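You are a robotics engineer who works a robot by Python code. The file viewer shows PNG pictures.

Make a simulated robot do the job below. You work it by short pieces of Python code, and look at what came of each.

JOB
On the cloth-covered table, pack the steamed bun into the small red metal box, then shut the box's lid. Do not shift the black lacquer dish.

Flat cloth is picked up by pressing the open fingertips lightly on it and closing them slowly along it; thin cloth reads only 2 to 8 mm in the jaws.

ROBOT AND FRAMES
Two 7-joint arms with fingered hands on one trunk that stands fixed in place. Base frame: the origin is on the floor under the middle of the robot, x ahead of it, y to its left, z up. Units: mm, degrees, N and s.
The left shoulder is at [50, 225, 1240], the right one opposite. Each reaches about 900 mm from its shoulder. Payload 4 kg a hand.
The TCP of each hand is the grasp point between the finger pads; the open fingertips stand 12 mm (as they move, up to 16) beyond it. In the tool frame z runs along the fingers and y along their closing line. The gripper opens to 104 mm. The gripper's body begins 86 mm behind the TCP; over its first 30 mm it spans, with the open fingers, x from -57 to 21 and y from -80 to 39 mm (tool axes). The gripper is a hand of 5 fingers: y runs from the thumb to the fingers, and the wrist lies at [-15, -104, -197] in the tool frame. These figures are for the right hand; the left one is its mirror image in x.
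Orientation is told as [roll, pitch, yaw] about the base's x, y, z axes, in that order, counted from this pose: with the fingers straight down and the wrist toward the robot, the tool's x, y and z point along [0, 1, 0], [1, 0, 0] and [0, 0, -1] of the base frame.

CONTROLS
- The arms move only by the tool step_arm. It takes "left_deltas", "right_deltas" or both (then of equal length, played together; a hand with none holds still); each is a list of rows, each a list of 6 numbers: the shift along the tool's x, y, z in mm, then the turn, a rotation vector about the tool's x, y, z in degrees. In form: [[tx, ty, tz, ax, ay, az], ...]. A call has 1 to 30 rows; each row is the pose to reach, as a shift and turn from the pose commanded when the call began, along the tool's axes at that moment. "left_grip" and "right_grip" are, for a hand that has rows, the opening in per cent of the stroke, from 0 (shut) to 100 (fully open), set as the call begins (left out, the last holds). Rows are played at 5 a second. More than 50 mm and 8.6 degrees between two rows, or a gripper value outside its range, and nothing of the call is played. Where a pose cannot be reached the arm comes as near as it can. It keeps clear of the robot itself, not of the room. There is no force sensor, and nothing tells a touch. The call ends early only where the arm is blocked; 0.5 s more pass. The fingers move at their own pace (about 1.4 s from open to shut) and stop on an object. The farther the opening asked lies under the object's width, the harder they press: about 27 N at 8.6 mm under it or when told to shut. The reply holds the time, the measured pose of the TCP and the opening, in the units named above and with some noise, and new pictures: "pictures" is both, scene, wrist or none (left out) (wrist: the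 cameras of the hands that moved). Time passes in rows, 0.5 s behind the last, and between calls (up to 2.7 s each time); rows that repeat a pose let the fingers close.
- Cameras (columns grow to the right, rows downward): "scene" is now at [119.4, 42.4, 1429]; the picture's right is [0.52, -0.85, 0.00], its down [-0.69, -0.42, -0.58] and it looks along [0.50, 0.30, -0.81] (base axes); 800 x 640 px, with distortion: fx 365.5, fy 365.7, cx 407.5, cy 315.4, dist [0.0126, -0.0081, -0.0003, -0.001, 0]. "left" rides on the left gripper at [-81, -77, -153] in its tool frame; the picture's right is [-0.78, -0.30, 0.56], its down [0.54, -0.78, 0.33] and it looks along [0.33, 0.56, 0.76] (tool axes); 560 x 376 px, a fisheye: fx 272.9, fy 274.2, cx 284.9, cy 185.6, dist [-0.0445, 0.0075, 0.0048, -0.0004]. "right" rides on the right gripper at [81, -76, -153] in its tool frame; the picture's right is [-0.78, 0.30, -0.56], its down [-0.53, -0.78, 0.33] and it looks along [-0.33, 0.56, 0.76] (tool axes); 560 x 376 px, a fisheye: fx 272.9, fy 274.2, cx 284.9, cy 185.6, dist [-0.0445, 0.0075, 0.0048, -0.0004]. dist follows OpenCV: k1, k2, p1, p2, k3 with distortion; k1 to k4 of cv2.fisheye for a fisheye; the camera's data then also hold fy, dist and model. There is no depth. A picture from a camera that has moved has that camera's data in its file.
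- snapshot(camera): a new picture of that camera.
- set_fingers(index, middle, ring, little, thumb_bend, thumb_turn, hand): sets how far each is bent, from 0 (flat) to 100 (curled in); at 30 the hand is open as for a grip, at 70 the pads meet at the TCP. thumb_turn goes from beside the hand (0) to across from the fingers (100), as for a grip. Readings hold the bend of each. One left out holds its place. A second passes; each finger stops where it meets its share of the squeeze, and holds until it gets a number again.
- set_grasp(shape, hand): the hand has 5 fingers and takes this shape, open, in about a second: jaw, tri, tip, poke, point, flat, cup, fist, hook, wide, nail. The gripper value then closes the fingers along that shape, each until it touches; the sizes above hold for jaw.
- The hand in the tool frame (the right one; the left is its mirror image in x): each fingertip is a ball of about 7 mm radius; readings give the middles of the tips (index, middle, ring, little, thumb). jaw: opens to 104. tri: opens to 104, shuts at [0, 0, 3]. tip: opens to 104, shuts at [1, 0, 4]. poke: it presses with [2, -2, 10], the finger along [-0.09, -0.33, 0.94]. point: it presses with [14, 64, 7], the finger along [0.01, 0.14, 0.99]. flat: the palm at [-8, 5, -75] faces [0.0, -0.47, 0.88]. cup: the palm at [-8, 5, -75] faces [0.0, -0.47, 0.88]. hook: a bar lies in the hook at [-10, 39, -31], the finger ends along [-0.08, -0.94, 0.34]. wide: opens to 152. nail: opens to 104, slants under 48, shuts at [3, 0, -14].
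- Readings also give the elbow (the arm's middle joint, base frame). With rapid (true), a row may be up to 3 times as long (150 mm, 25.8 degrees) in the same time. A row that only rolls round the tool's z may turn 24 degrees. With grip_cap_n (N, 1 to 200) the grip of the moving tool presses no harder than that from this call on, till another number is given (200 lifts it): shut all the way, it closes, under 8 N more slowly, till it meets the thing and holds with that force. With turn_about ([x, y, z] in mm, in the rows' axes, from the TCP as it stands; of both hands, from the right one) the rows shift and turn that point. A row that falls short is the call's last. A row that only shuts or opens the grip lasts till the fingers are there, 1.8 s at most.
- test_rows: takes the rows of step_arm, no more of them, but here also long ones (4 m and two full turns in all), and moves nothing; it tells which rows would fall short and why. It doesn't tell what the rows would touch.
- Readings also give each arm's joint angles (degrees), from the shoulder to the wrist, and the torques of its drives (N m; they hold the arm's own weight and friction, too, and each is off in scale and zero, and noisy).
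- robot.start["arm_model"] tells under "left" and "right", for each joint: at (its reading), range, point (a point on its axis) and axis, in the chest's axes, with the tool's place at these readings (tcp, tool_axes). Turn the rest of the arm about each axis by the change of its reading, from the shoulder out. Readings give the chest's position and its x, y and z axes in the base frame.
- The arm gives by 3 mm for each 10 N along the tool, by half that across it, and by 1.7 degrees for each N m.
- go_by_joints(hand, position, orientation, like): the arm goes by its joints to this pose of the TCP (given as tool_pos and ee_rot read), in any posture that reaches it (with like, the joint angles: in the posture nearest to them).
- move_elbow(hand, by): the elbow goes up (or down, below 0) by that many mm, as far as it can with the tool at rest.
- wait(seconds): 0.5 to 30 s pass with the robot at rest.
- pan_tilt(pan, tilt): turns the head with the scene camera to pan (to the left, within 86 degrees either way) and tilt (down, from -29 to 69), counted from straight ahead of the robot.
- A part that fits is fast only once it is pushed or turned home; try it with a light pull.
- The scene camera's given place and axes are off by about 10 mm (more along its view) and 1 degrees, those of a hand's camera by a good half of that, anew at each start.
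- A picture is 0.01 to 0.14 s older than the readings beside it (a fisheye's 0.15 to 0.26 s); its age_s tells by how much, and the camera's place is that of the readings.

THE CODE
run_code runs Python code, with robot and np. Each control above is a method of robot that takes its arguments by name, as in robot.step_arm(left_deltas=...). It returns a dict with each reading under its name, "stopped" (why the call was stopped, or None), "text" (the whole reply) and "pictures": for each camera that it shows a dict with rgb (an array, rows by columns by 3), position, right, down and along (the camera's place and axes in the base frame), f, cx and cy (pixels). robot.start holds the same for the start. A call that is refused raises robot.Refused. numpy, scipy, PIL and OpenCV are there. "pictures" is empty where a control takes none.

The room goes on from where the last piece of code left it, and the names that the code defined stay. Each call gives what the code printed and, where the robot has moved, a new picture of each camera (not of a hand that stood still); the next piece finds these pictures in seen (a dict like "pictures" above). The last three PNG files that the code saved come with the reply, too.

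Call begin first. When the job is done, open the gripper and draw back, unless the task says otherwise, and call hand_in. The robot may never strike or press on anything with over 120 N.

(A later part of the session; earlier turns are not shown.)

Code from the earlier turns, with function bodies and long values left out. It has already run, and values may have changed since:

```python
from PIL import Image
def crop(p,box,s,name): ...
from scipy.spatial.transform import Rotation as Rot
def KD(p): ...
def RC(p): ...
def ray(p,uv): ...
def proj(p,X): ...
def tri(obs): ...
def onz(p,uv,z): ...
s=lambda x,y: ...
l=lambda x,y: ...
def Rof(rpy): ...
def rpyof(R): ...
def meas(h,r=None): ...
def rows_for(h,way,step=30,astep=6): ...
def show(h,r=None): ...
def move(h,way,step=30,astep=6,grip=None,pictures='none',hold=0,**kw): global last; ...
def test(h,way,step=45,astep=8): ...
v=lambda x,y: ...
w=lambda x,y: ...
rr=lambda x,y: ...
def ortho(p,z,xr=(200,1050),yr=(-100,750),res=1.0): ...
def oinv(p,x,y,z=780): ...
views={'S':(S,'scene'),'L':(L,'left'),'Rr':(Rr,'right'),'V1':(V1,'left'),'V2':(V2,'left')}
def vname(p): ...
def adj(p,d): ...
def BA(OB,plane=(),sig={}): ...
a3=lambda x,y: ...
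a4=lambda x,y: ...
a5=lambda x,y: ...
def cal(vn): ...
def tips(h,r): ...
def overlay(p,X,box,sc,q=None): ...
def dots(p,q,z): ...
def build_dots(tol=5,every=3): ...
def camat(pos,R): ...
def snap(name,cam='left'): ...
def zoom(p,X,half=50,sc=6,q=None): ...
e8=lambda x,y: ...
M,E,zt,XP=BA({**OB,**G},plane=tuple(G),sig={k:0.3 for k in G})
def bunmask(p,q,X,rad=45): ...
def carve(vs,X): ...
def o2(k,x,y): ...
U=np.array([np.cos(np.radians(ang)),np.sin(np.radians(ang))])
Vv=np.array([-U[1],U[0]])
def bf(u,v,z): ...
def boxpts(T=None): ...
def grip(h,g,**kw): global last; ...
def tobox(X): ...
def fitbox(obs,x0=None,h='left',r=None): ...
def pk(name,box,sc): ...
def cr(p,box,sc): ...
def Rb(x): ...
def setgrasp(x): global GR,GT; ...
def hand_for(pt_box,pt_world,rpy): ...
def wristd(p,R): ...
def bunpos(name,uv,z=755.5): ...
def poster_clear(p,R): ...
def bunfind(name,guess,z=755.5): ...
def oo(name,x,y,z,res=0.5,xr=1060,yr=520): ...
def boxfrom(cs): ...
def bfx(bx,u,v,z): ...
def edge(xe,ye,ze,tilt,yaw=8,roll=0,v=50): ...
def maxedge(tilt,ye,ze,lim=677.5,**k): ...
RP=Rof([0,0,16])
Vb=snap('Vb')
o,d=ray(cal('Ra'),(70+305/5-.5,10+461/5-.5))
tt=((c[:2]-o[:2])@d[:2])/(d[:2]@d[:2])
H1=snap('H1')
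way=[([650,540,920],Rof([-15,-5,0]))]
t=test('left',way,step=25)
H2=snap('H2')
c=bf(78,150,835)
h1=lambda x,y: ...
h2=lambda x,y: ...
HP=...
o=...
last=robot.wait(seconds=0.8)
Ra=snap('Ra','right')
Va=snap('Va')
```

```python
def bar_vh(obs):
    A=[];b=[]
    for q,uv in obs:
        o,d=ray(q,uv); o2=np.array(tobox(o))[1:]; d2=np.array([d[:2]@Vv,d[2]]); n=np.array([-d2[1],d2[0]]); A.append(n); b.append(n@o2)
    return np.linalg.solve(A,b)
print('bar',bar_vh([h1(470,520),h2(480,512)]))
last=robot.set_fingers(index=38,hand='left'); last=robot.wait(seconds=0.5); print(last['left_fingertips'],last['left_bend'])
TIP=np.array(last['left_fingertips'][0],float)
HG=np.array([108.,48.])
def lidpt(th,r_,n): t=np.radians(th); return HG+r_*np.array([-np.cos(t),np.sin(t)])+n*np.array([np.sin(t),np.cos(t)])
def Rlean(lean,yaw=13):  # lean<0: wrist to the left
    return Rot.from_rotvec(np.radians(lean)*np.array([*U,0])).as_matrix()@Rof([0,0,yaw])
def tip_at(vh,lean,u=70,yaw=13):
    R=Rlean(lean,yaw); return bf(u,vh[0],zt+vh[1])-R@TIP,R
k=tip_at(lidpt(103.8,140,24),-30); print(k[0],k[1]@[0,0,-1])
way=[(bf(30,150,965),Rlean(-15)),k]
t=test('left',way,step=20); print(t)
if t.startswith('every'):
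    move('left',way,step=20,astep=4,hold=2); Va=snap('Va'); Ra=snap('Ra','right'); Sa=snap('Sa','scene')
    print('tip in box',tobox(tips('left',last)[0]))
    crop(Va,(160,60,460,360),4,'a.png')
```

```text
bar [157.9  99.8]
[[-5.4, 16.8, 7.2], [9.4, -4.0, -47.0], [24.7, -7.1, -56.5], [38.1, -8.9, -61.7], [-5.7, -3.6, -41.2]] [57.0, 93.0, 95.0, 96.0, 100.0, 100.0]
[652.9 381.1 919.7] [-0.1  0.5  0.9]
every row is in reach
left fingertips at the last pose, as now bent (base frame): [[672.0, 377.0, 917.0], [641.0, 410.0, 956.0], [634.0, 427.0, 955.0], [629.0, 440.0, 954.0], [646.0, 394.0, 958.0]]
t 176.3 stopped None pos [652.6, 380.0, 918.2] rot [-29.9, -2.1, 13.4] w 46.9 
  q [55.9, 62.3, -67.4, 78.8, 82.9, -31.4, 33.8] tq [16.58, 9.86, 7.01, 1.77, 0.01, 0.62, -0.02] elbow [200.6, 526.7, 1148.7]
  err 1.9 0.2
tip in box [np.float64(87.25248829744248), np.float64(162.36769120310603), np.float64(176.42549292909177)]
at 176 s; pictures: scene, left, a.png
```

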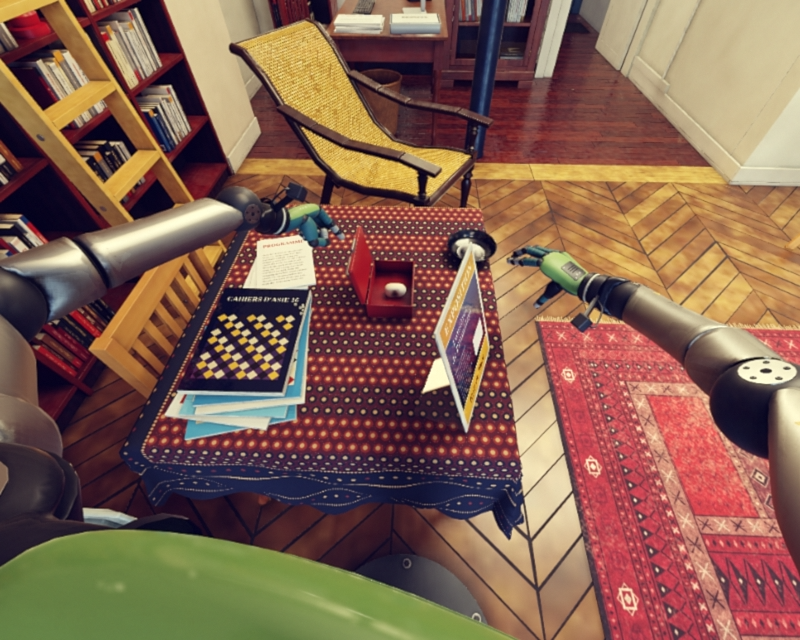

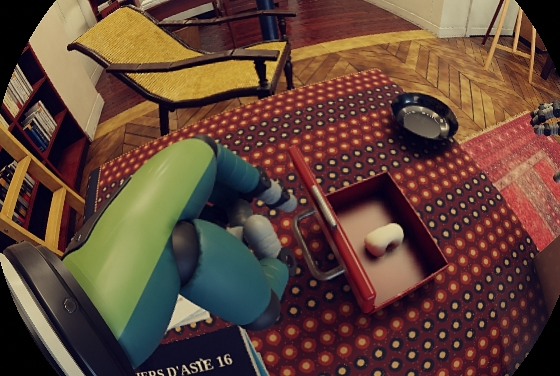

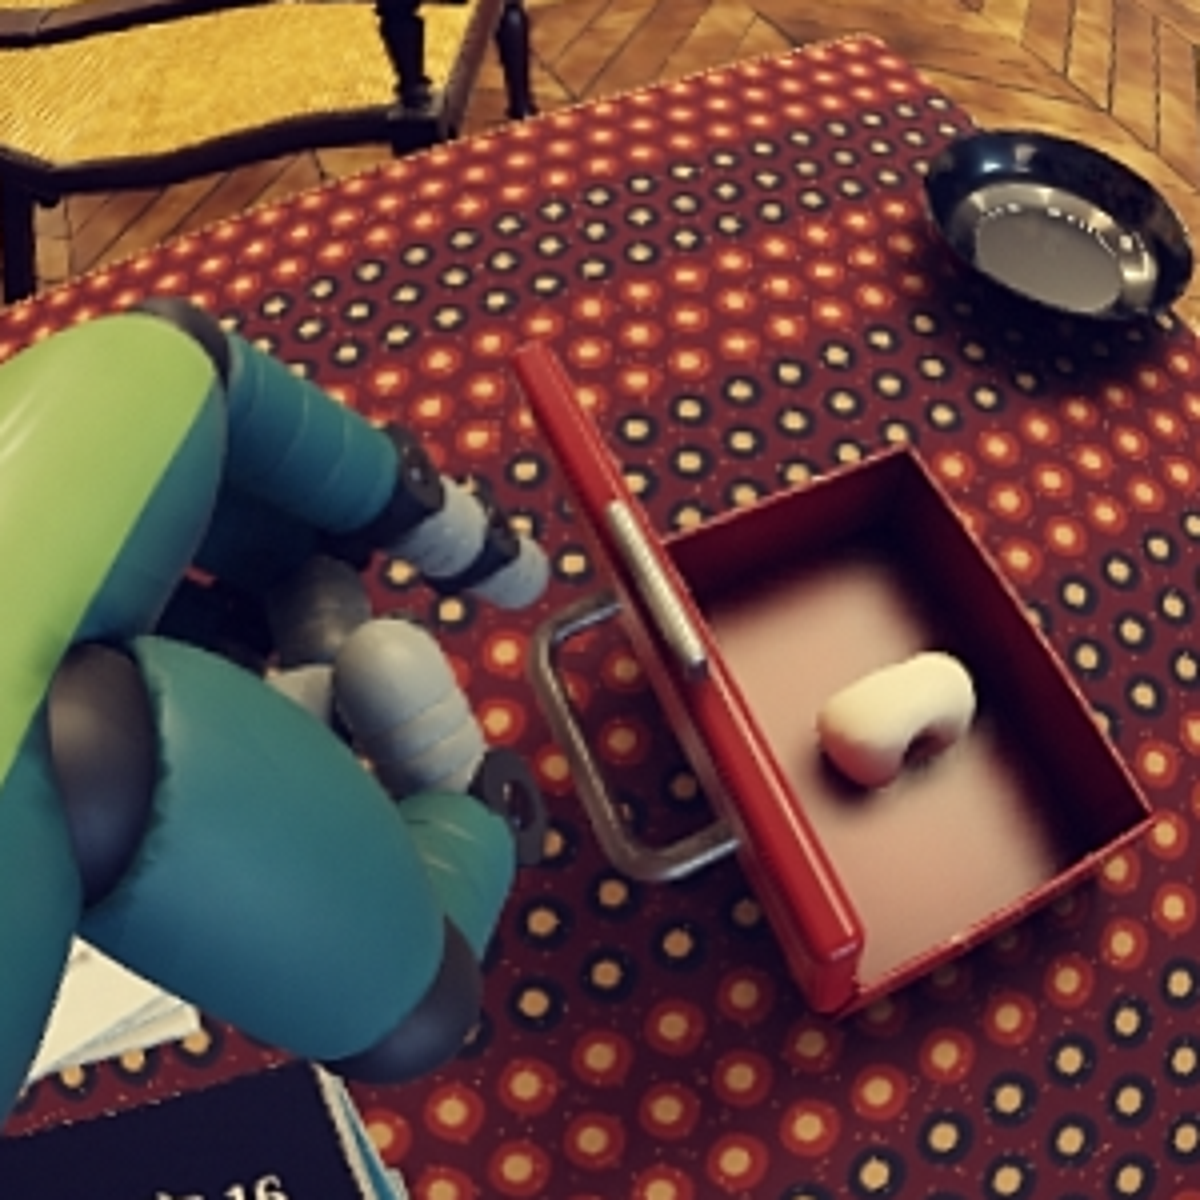

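```python
T=[]
for i in range(3):
    last=robot.wait(seconds=0.5); T.append(last['left_fingertips'][0])
print(T,last['left_bend']); TIP=np.mean(T,0)
H3=Va; views['H3']=views['Va']; h3=lambda x,y:(cal('H3'),(160+x/4-.5,60+y/4-.5))
for k,o in (('far corner',h3(546,645)),('near corner',h3(640,865)),('near root',h3(738,830)),('far root',h3(618,603))):
    X,e=tri(HP[k]+[o]); print(k,np.array(tobox(X)),e)
way=[tip_at(lidpt(103.8,130,25),-30,u=72),tip_at(lidpt(103.8,78,23),-30,u=72)]
move('left',way,step=12,hold=2); print('tip in box',np.array(tobox(tips('left',last)[0])),lidpt(103.8,78,23)); Va=snap('Va')
crop(Va,(180,100,420,340),5,'a.png')
```

```text
[[-6.1, 43.1, 6.1], [-5.7, 48.8, 4.5], [-5.7, 48.8, 4.5]] [38.0, 93.0, 95.0, 96.0, 100.0, 100.0]
far corner [113.6 154.2  97.1] [0.8 1.1 0.8]
near corner [ 49.3 155.5  98. ] [0.8 0.6 0.2]
near root [ 46.5 132.   99.3] [1.  0.3 0.8]
far root [115.6 132.5  99.9] [0.8 1.3 0.5]
t 180.0 stopped None pos [630.1, 358.8, 855.3] rot [-29.9, -2.1, 13.4] w 53.2 
  q [49.2, 60.9, -69.0, 80.3, 74.7, -23.9, 40.6] tq [16.29, 9.98, 7.61, 1.93, 0.14, 0.72, -0.07] elbow [197.6, 521.9, 1122.5]
  err 1.3 0.2
tip in box [ 73.5 149.1 117.5] [148.9 118.3]
at 180 s; pictures: scene, left, a.png
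```

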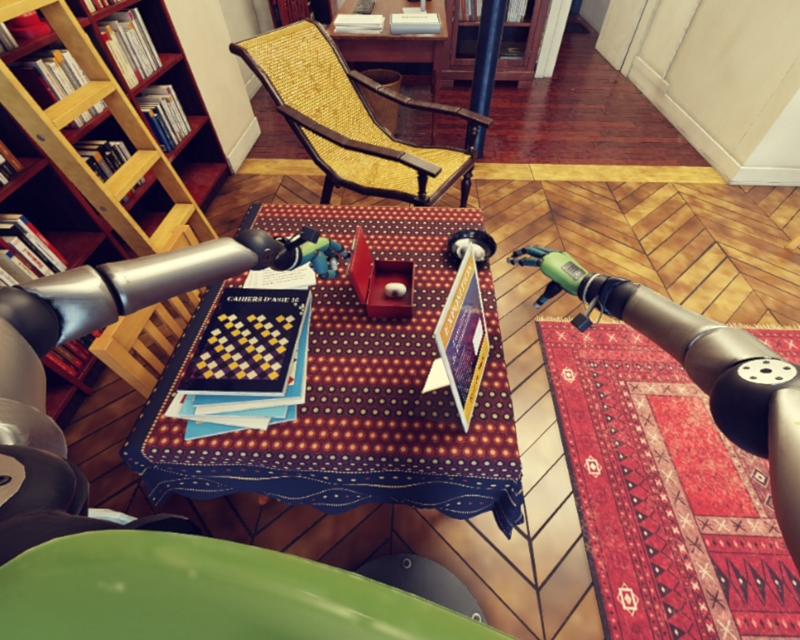

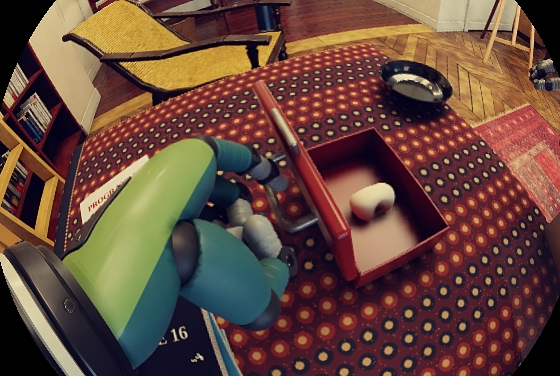

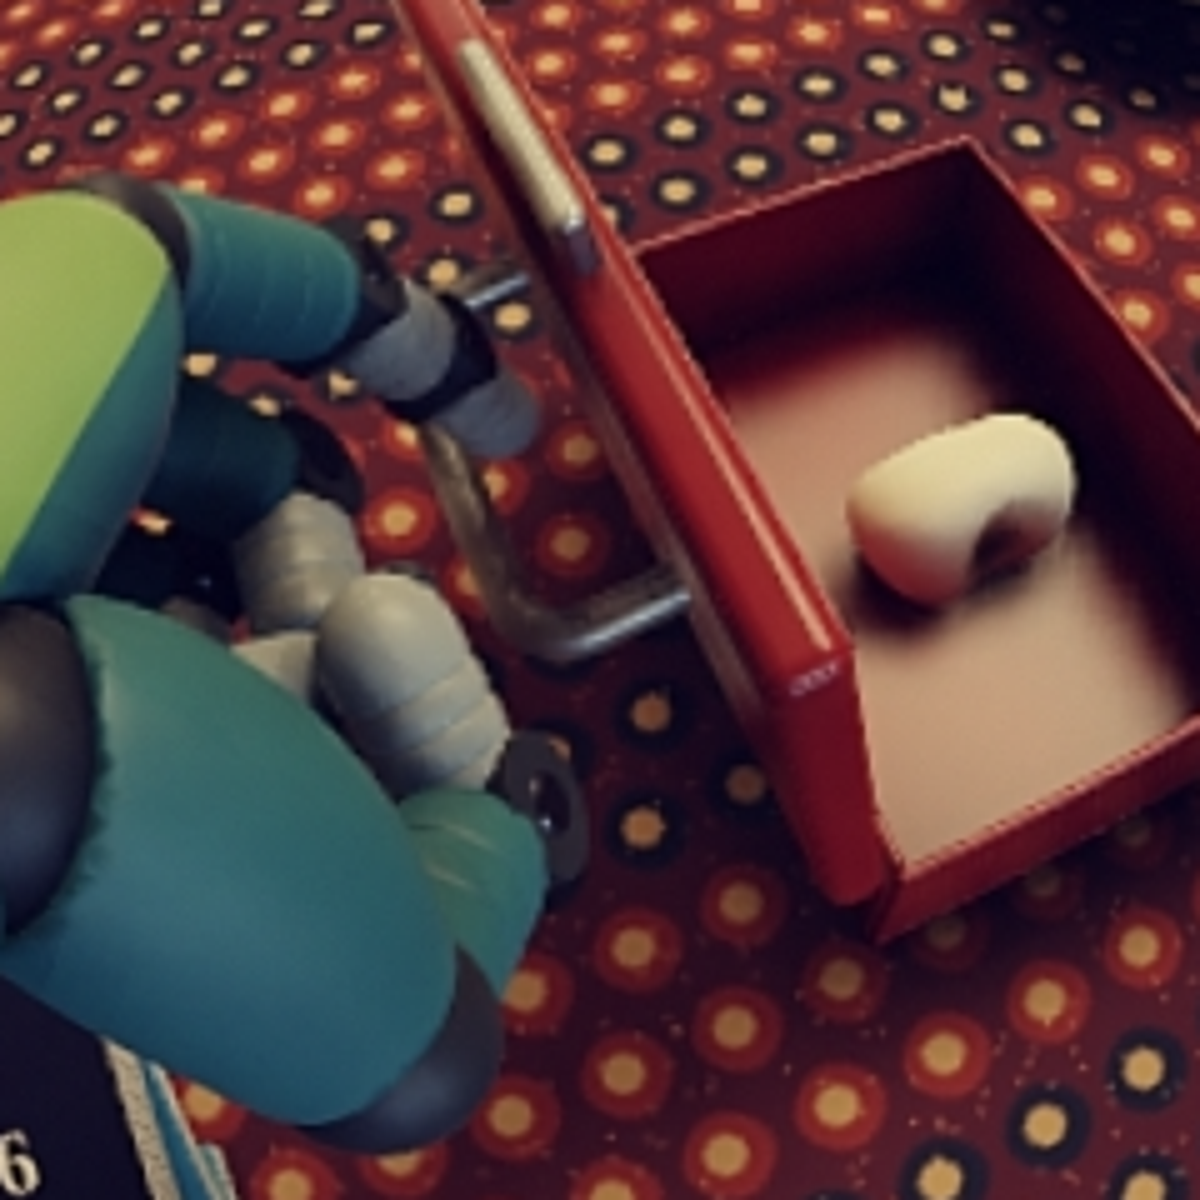

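```python
def arc(th):
    lean=min(0,-30+(103.8-th)*0.75); a=np.radians(lean)
    bar=lidpt(th,59,37); rightn=np.array([-np.cos(a),-np.sin(a)]); down=np.array([np.sin(a),-np.cos(a)])
    return tip_at(bar+12.5*rightn+9*down,lean,u=72),bar+12.5*rightn+9*down
for th in(103.8,90,75,60,45,30,15,0):
    k,vh=arc(th); t_=np.radians(th); d=vh-HG; print(th,vh,'r,n',round(d@[-np.cos(t_),np.sin(t_)],1),round(d@[np.sin(t_),np.cos(t_)],1),k[0],poster_clear(*k)[1].round())
print(test('left',[arc(th)[0] for th in np.arange(103.8,-5,-6)]).split('\n')[0])
move('left',[arc(103.8)[0]],step=6,hold=1); Va=snap('Va')
move('left',[arc(th)[0] for th in np.arange(101,67,-3.)],hold=2); Vb=snap('Vb'); Ra=snap('Ra','right')
Image.fromarray(np.hstack([cr(Va,(200,80,440,340),3),cr(Vb,(200,80,440,340),3)])).save('a.png'); Image.fromarray(cr(Ra,(70,0,270,170),5)).save('b.png')
```

```text
103.8 [142.7  94.9] r,n 53.8 22.5 [632.3 352.9 833.3] 256.0
90 [130.2 102.7] r,n 54.7 22.2 [636.  340.9 843. ] 212.0
75 [114.8 107.5] r,n 55.7 22.0 [640.7 325.6 849.7] 166.0
60 [ 98.  108.6] r,n 57.5 21.7 [645.8 309.  852.2] 129.0
45 [ 79.9 106.9] r,n 61.5 21.8 [651.1 291.7 850.5] 112.0
30 [ 62.9 100.5] r,n 65.3 23.0 [656.1 275.4 844.1] 97.0
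15 [48.1 90. ] r,n 68.7 25.1 [660.5 261.3 833.6] 86.0
0 [36.5 76. ] r,n 71.5 28.0 [663.9 250.2 819.6] 79.0
every row is in reach
t 181.4 stopped None pos [633.2, 352.6, 832.3] rot [-29.9, -2.1, 13.4] w 53.2 
  q [47.7, 58.6, -69.3, 77.6, 74.0, -21.9, 40.1] tq [14.78, 9.66, 7.0, 2.27, 0.02, 0.78, 0.03] elbow [199.8, 516.5, 1114.6]
  err 1.4 0.2
t 184.5 stopped None pos [642.4, 318.5, 851.1] rot [-3.1, -0.3, 12.8] w 54.2 
  q [57.2, 50.1, -73.1, 84.6, 40.1, -53.7, 59.8] tq [17.56, 5.95, 7.1, 2.5, -0.45, 0.32, 0.01] elbow [254.5, 482.2, 1113.7]
  err 0.8 0.2
at 185 s; pictures: scene, left, a.png, b.png
```

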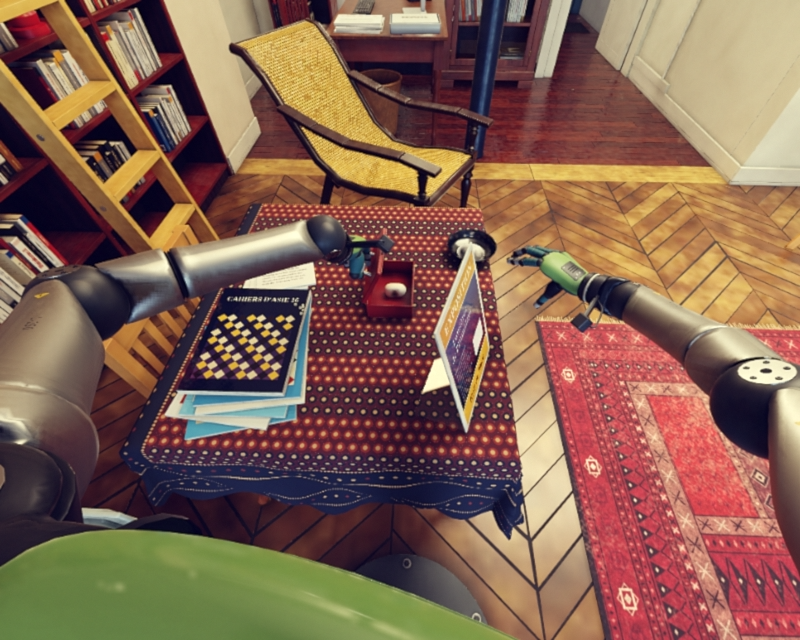

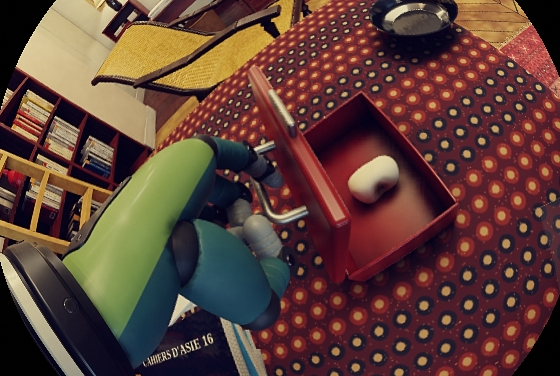

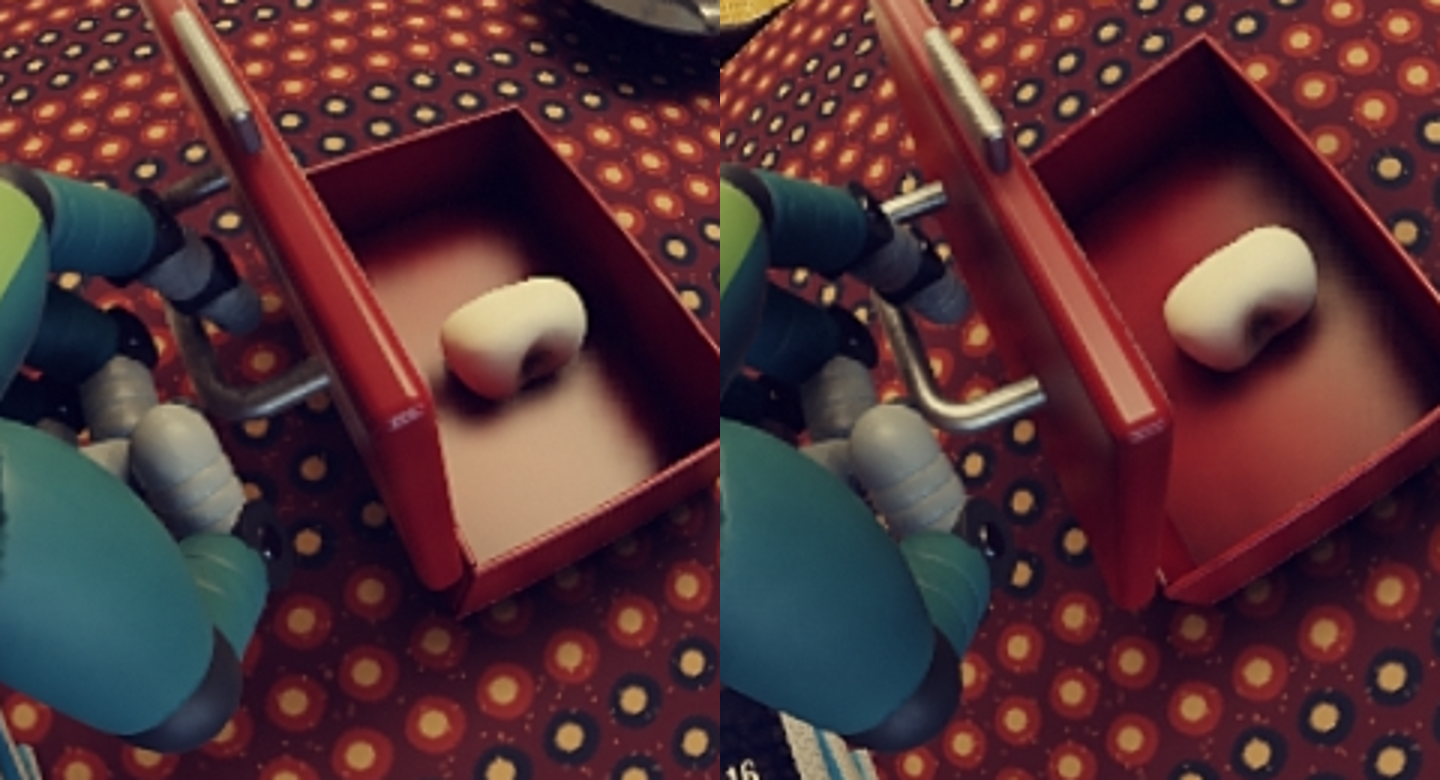

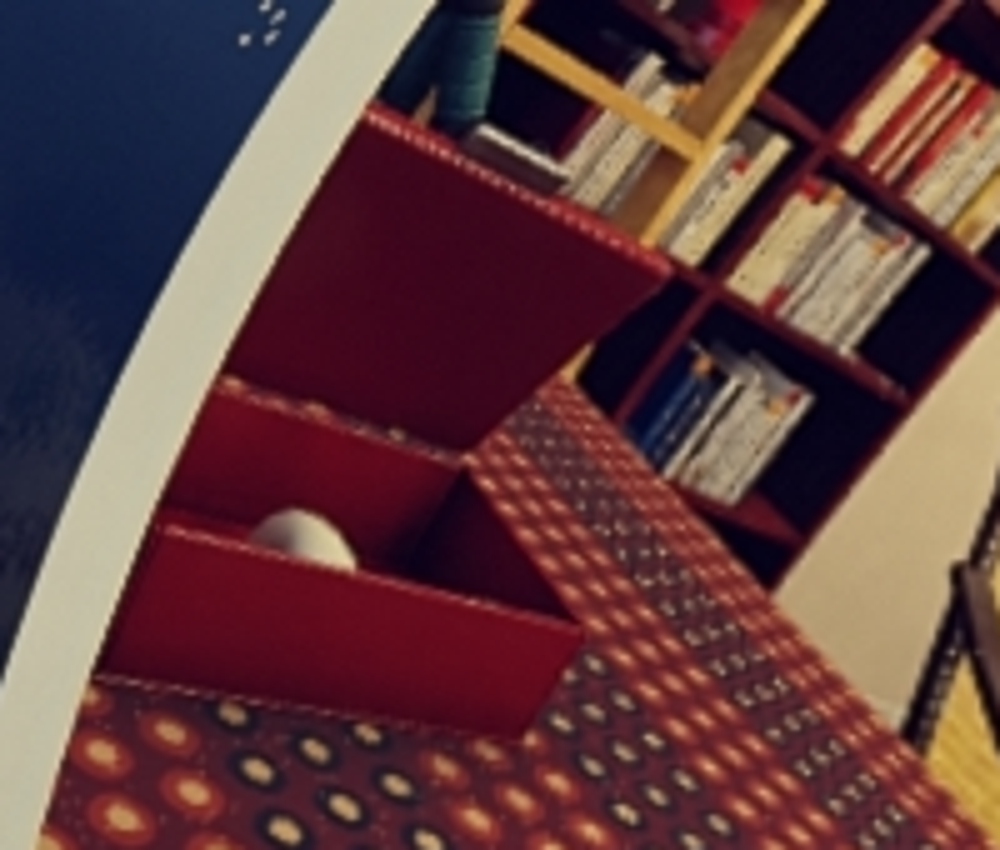

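```python
move('left',[arc(th)[0] for th in np.arange(65,34,-3.)],hold=1); Va=snap('Va'); Ra=snap('Ra','right')
move('left',[arc(th)[0] for th in np.arange(32,-5,-3.)],hold=2); Vb=snap('Vb'); Rb_=snap('Rb','right')
Image.fromarray(np.hstack([cr(Va,(200,80,440,340),3),cr(Vb,(200,80,440,340),3)])).save('a.png'); Image.fromarray(np.hstack([cr(Ra,(70,20,230,170),5),cr(Rb_,(70,20,230,170),5)])).save('b.png')
```

```text
t 187.3 stopped None pos [654.3, 279.8, 847.0] rot [-0.1, 0.0, 12.9] w 53.5 
  q [59.2, 43.9, -75.4, 82.3, 36.7, -58.7, 62.3] tq [19.37, 5.28, 7.18, 2.27, -0.44, 0.24, 0.02] elbow [282.8, 454.6, 1111.4]
  err 0.9 0.1
t 190.4 stopped None pos [663.9, 248.4, 815.1] rot [-0.1, 0.0, 12.9] w 53.2 
  q [57.5, 37.7, -75.8, 76.5, 33.2, -57.5, 64.2] tq [19.74, 4.61, 6.87, 3.42, -0.46, 0.18, 0.06] elbow [296.2, 423.2, 1086.9]
  err 0.9 0.1
at 190 s; pictures: scene, left, a.png, b.png
```

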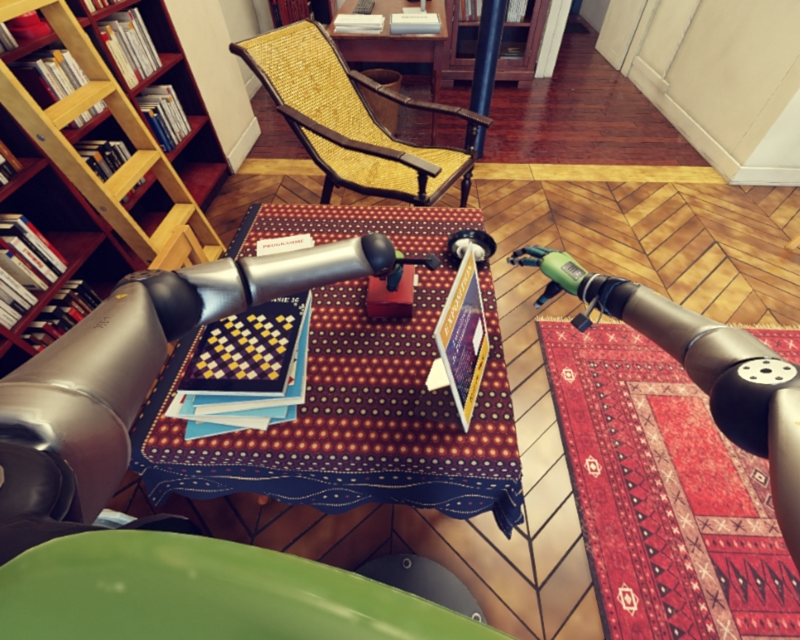

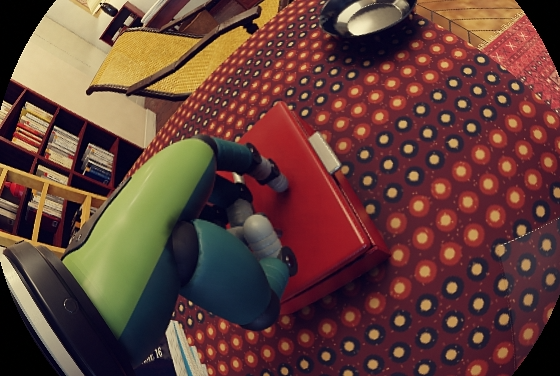

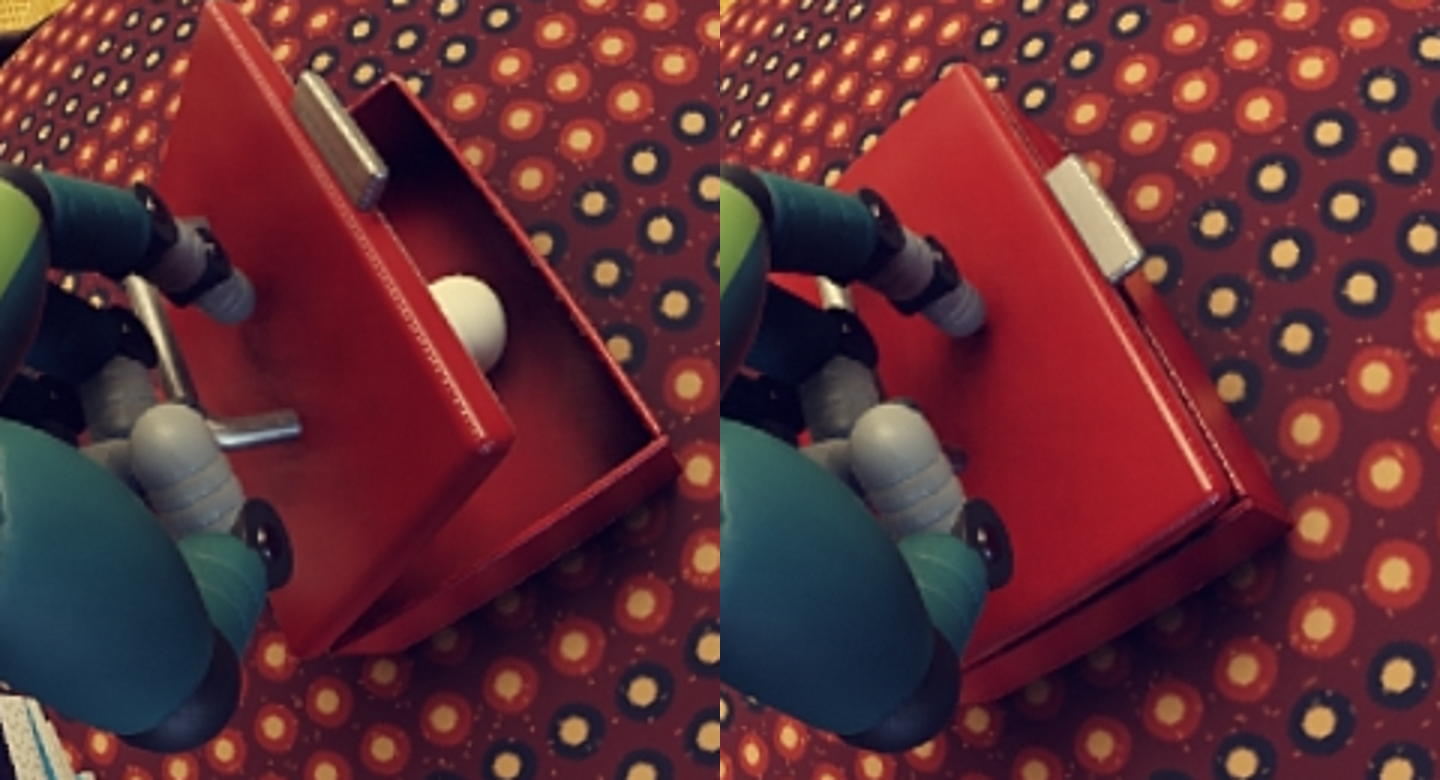

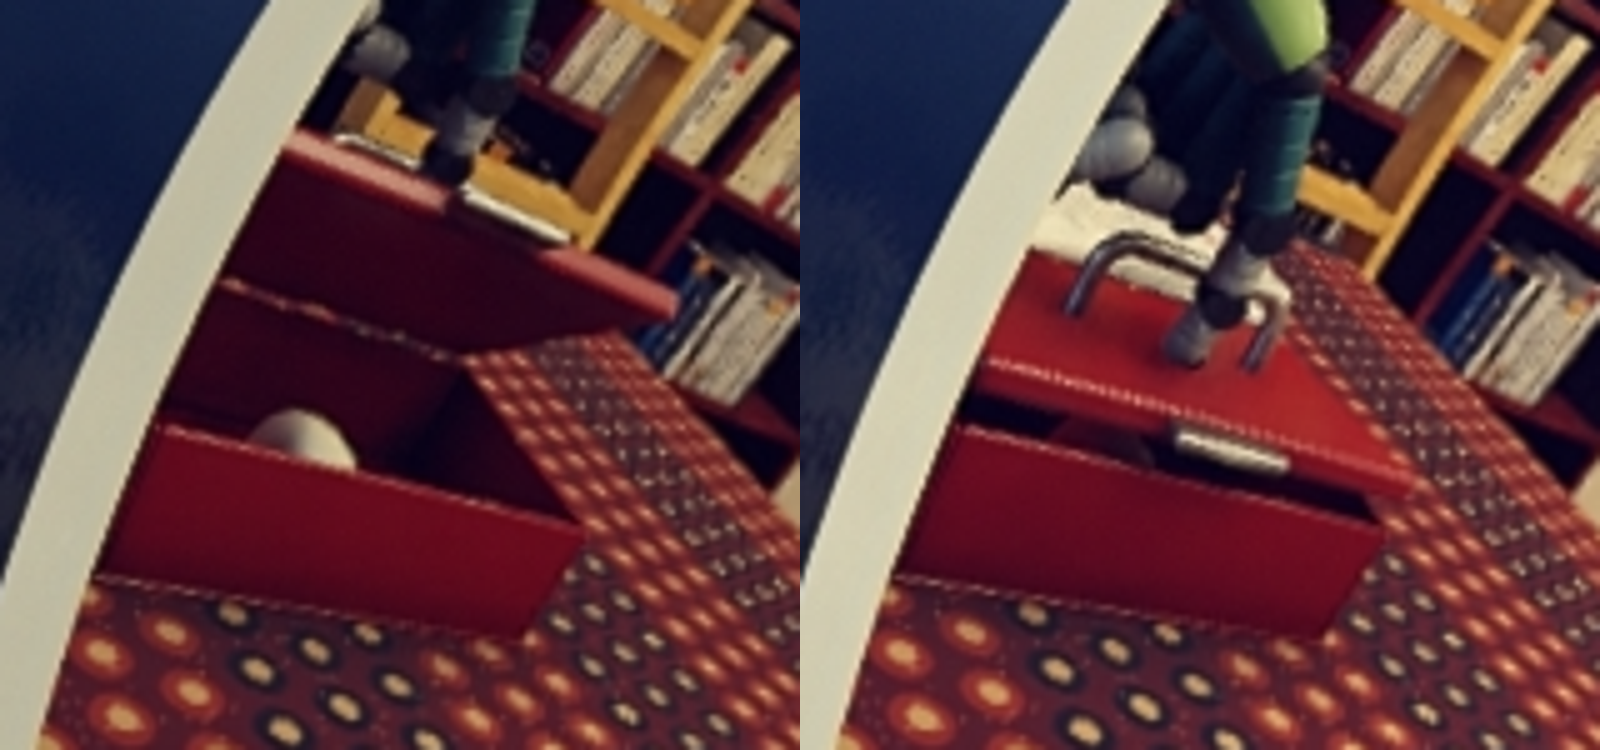

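```python
print(np.array(tobox(tips('left',last)[0])))
a=tip_at((30,80),-3,u=70,yaw=10); b=tip_at((17,79),-3,u=68,yaw=8); c=tip_at((17,66),-3,u=68,yaw=8); d=tip_at((17,63),-3,u=68,yaw=8)
print([poster_clear(*k)[1].round() for k in(a,b,c,d)])
move('left',[a,b],step=6); move('left',[c],step=3,hold=1); print(np.array(tobox(tips('left',last)[0]))); Ra=snap('Ra','right')
move('left',[d],step=1.5,hold=2); print(np.array(tobox(tips('left',last)[0]))); Vb=snap('Vb'); Rb_=snap('Rb','right')
Image.fromarray(cr(Vb,(200,80,440,340),4)).save('a.png'); Image.fromarray(np.hstack([cr(Ra,(70,20,230,170),5),cr(Rb_,(70,20,230,170),5)])).save('b.png')
```

```text
[71.9 34.1 72.7]
[np.float64(84.0), np.float64(75.0), np.float64(79.0), np.float64(80.0)]
t 191.7 stopped None pos [666.5, 234.4, 821.7] rot [-2.7, -0.3, 8.2] w 53.2 
  q [57.4, 38.5, -75.1, 77.6, 35.8, -53.5, 60.3] tq [19.72, 4.11, 6.82, 2.29, -0.45, 0.33, 0.02] elbow [294.2, 427.6, 1090.8]
  err 1.1 0.4
t 192.9 stopped None pos [664.7, 234.9, 808.3] rot [-2.6, -0.3, 8.2] w 53.2 
  q [56.3, 37.9, -75.2, 76.2, 34.8, -52.2, 60.6] tq [19.71, 4.17, 6.77, 2.73, -0.45, 0.32, 0.08] elbow [294.6, 423.1, 1084.5]
  err 1.0 0.4
[67.8 17.  66.5]
t 194.2 stopped None pos [665.3, 234.8, 805.9] rot [-2.8, -0.7, 8.2] w 54.1 
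  q [56.0, 37.8, -75.2, 76.1, 34.3, -51.8, 60.8] tq [17.6, 3.97, 5.77, 2.18, -0.18, 0.17, -0.02] elbow [293.1, 423.7, 1083.1]
  err 0.2 0.3
[71.  15.6 64.5]
at 194 s; pictures: scene, left, a.png, b.png
```

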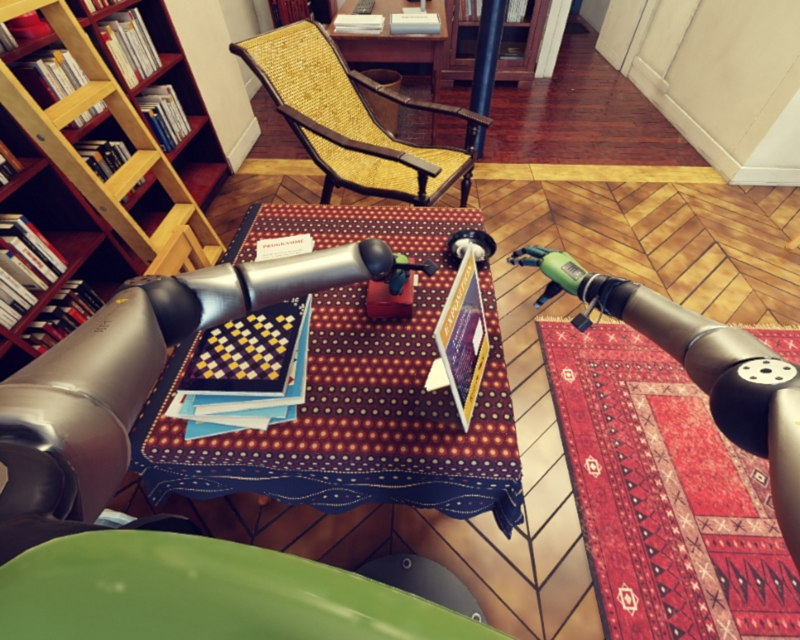

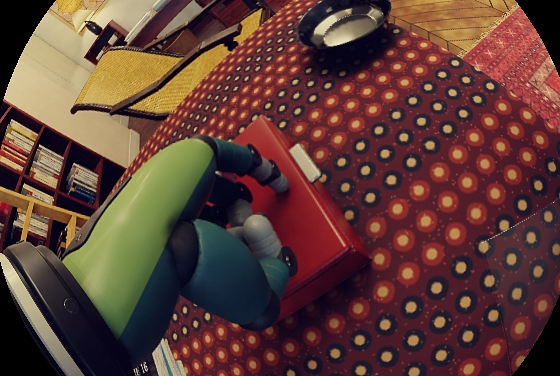

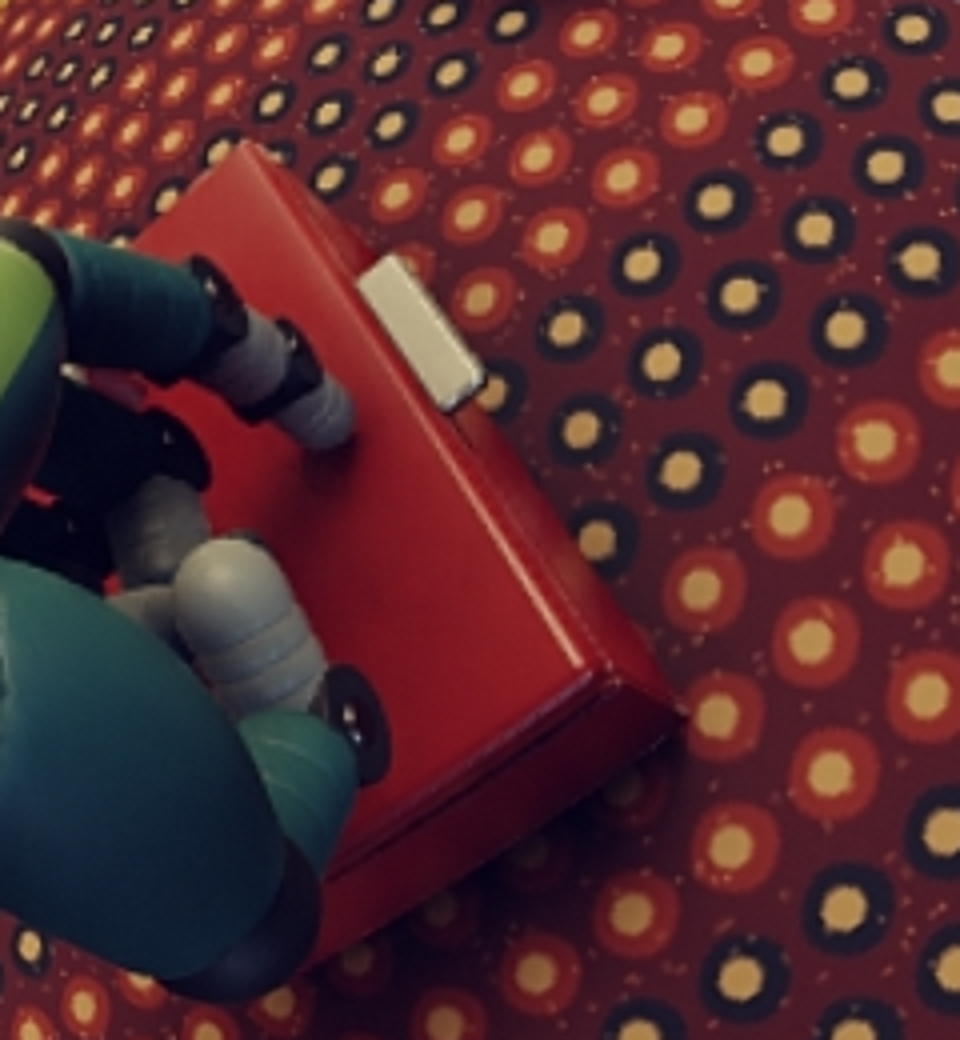

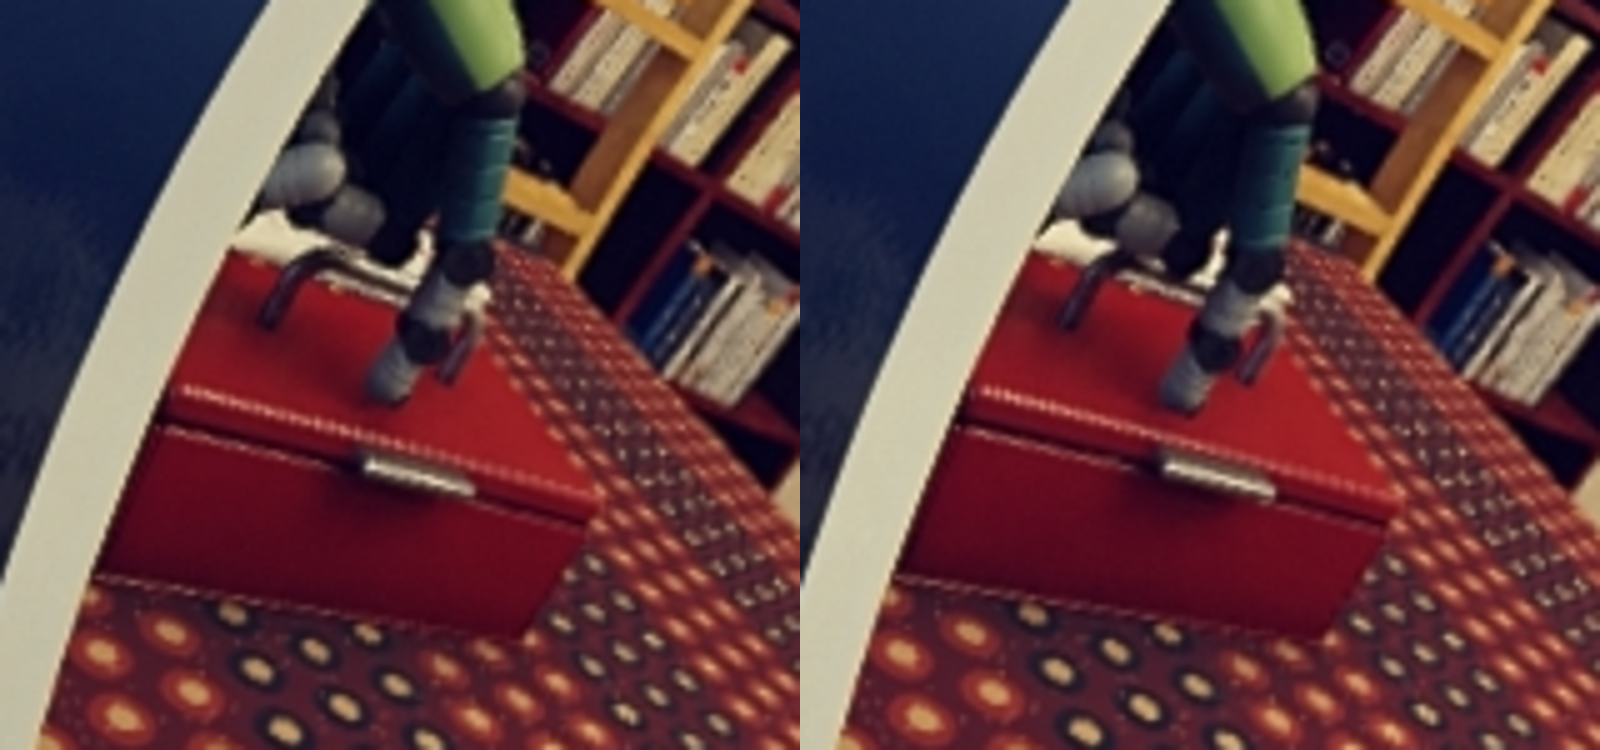

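```python
move('left',[tip_at((17,60.5),-3,u=68,yaw=8)],step=1.3,hold=2); print(np.array(tobox(tips('left',last)[0]))); Ra=snap('Ra','right')
move('left',[tip_at((17,80),-3,u=68,yaw=8)],step=5)
move('left',[tip_at((25,130),-3,u=60,yaw=5),([520,290,850],Rof([0,-25,10]))],step=18,astep=3,hold=2); Vb=snap('Vb'); Rb_=snap('Rb','right')
crop(Vb,(260,100,440,260),6,'a.png'); Image.fromarray(np.hstack([cr(Ra,(80,60,200,160),7),cr(Rb_,(80,60,200,160),7)])).save('b.png')
```

```text
t 195.5 stopped None pos [665.8, 235.7, 806.4] rot [-3.3, -1.1, 8.1] w 53.8 
  q [55.7, 38.0, -75.0, 76.1, 34.0, -51.0, 61.0] tq [15.06, 3.59, 4.74, 2.41, -0.05, 0.11, 0.0] elbow [290.3, 424.0, 1082.3]
  err 3.2 0.7
[71.4 15.9 65.4]
t 196.6 stopped None pos [665.9, 235.1, 822.2] rot [-3.1, -0.5, 8.0] w 53.2 
  q [57.8, 38.9, -75.9, 77.7, 36.3, -52.8, 60.6] tq [19.96, 4.0, 6.77, 2.79, -0.29, 0.31, -0.13] elbow [294.7, 429.5, 1092.2]
  err 0.9 0.1
t 199.6 stopped None pos [519.2, 289.0, 849.4] rot [-0.2, -25.1, 10.2] w 52.7 
  q [36.2, 62.3, -74.9, 116.7, -14.7, -61.7, 96.8] tq [10.57, 8.85, 6.21, 3.6, -0.77, -0.18, -0.03] elbow [160.7, 526.6, 1098.7]
  err 1.4 0.2
at 200 s; pictures: scene, left, a.png, b.png
```

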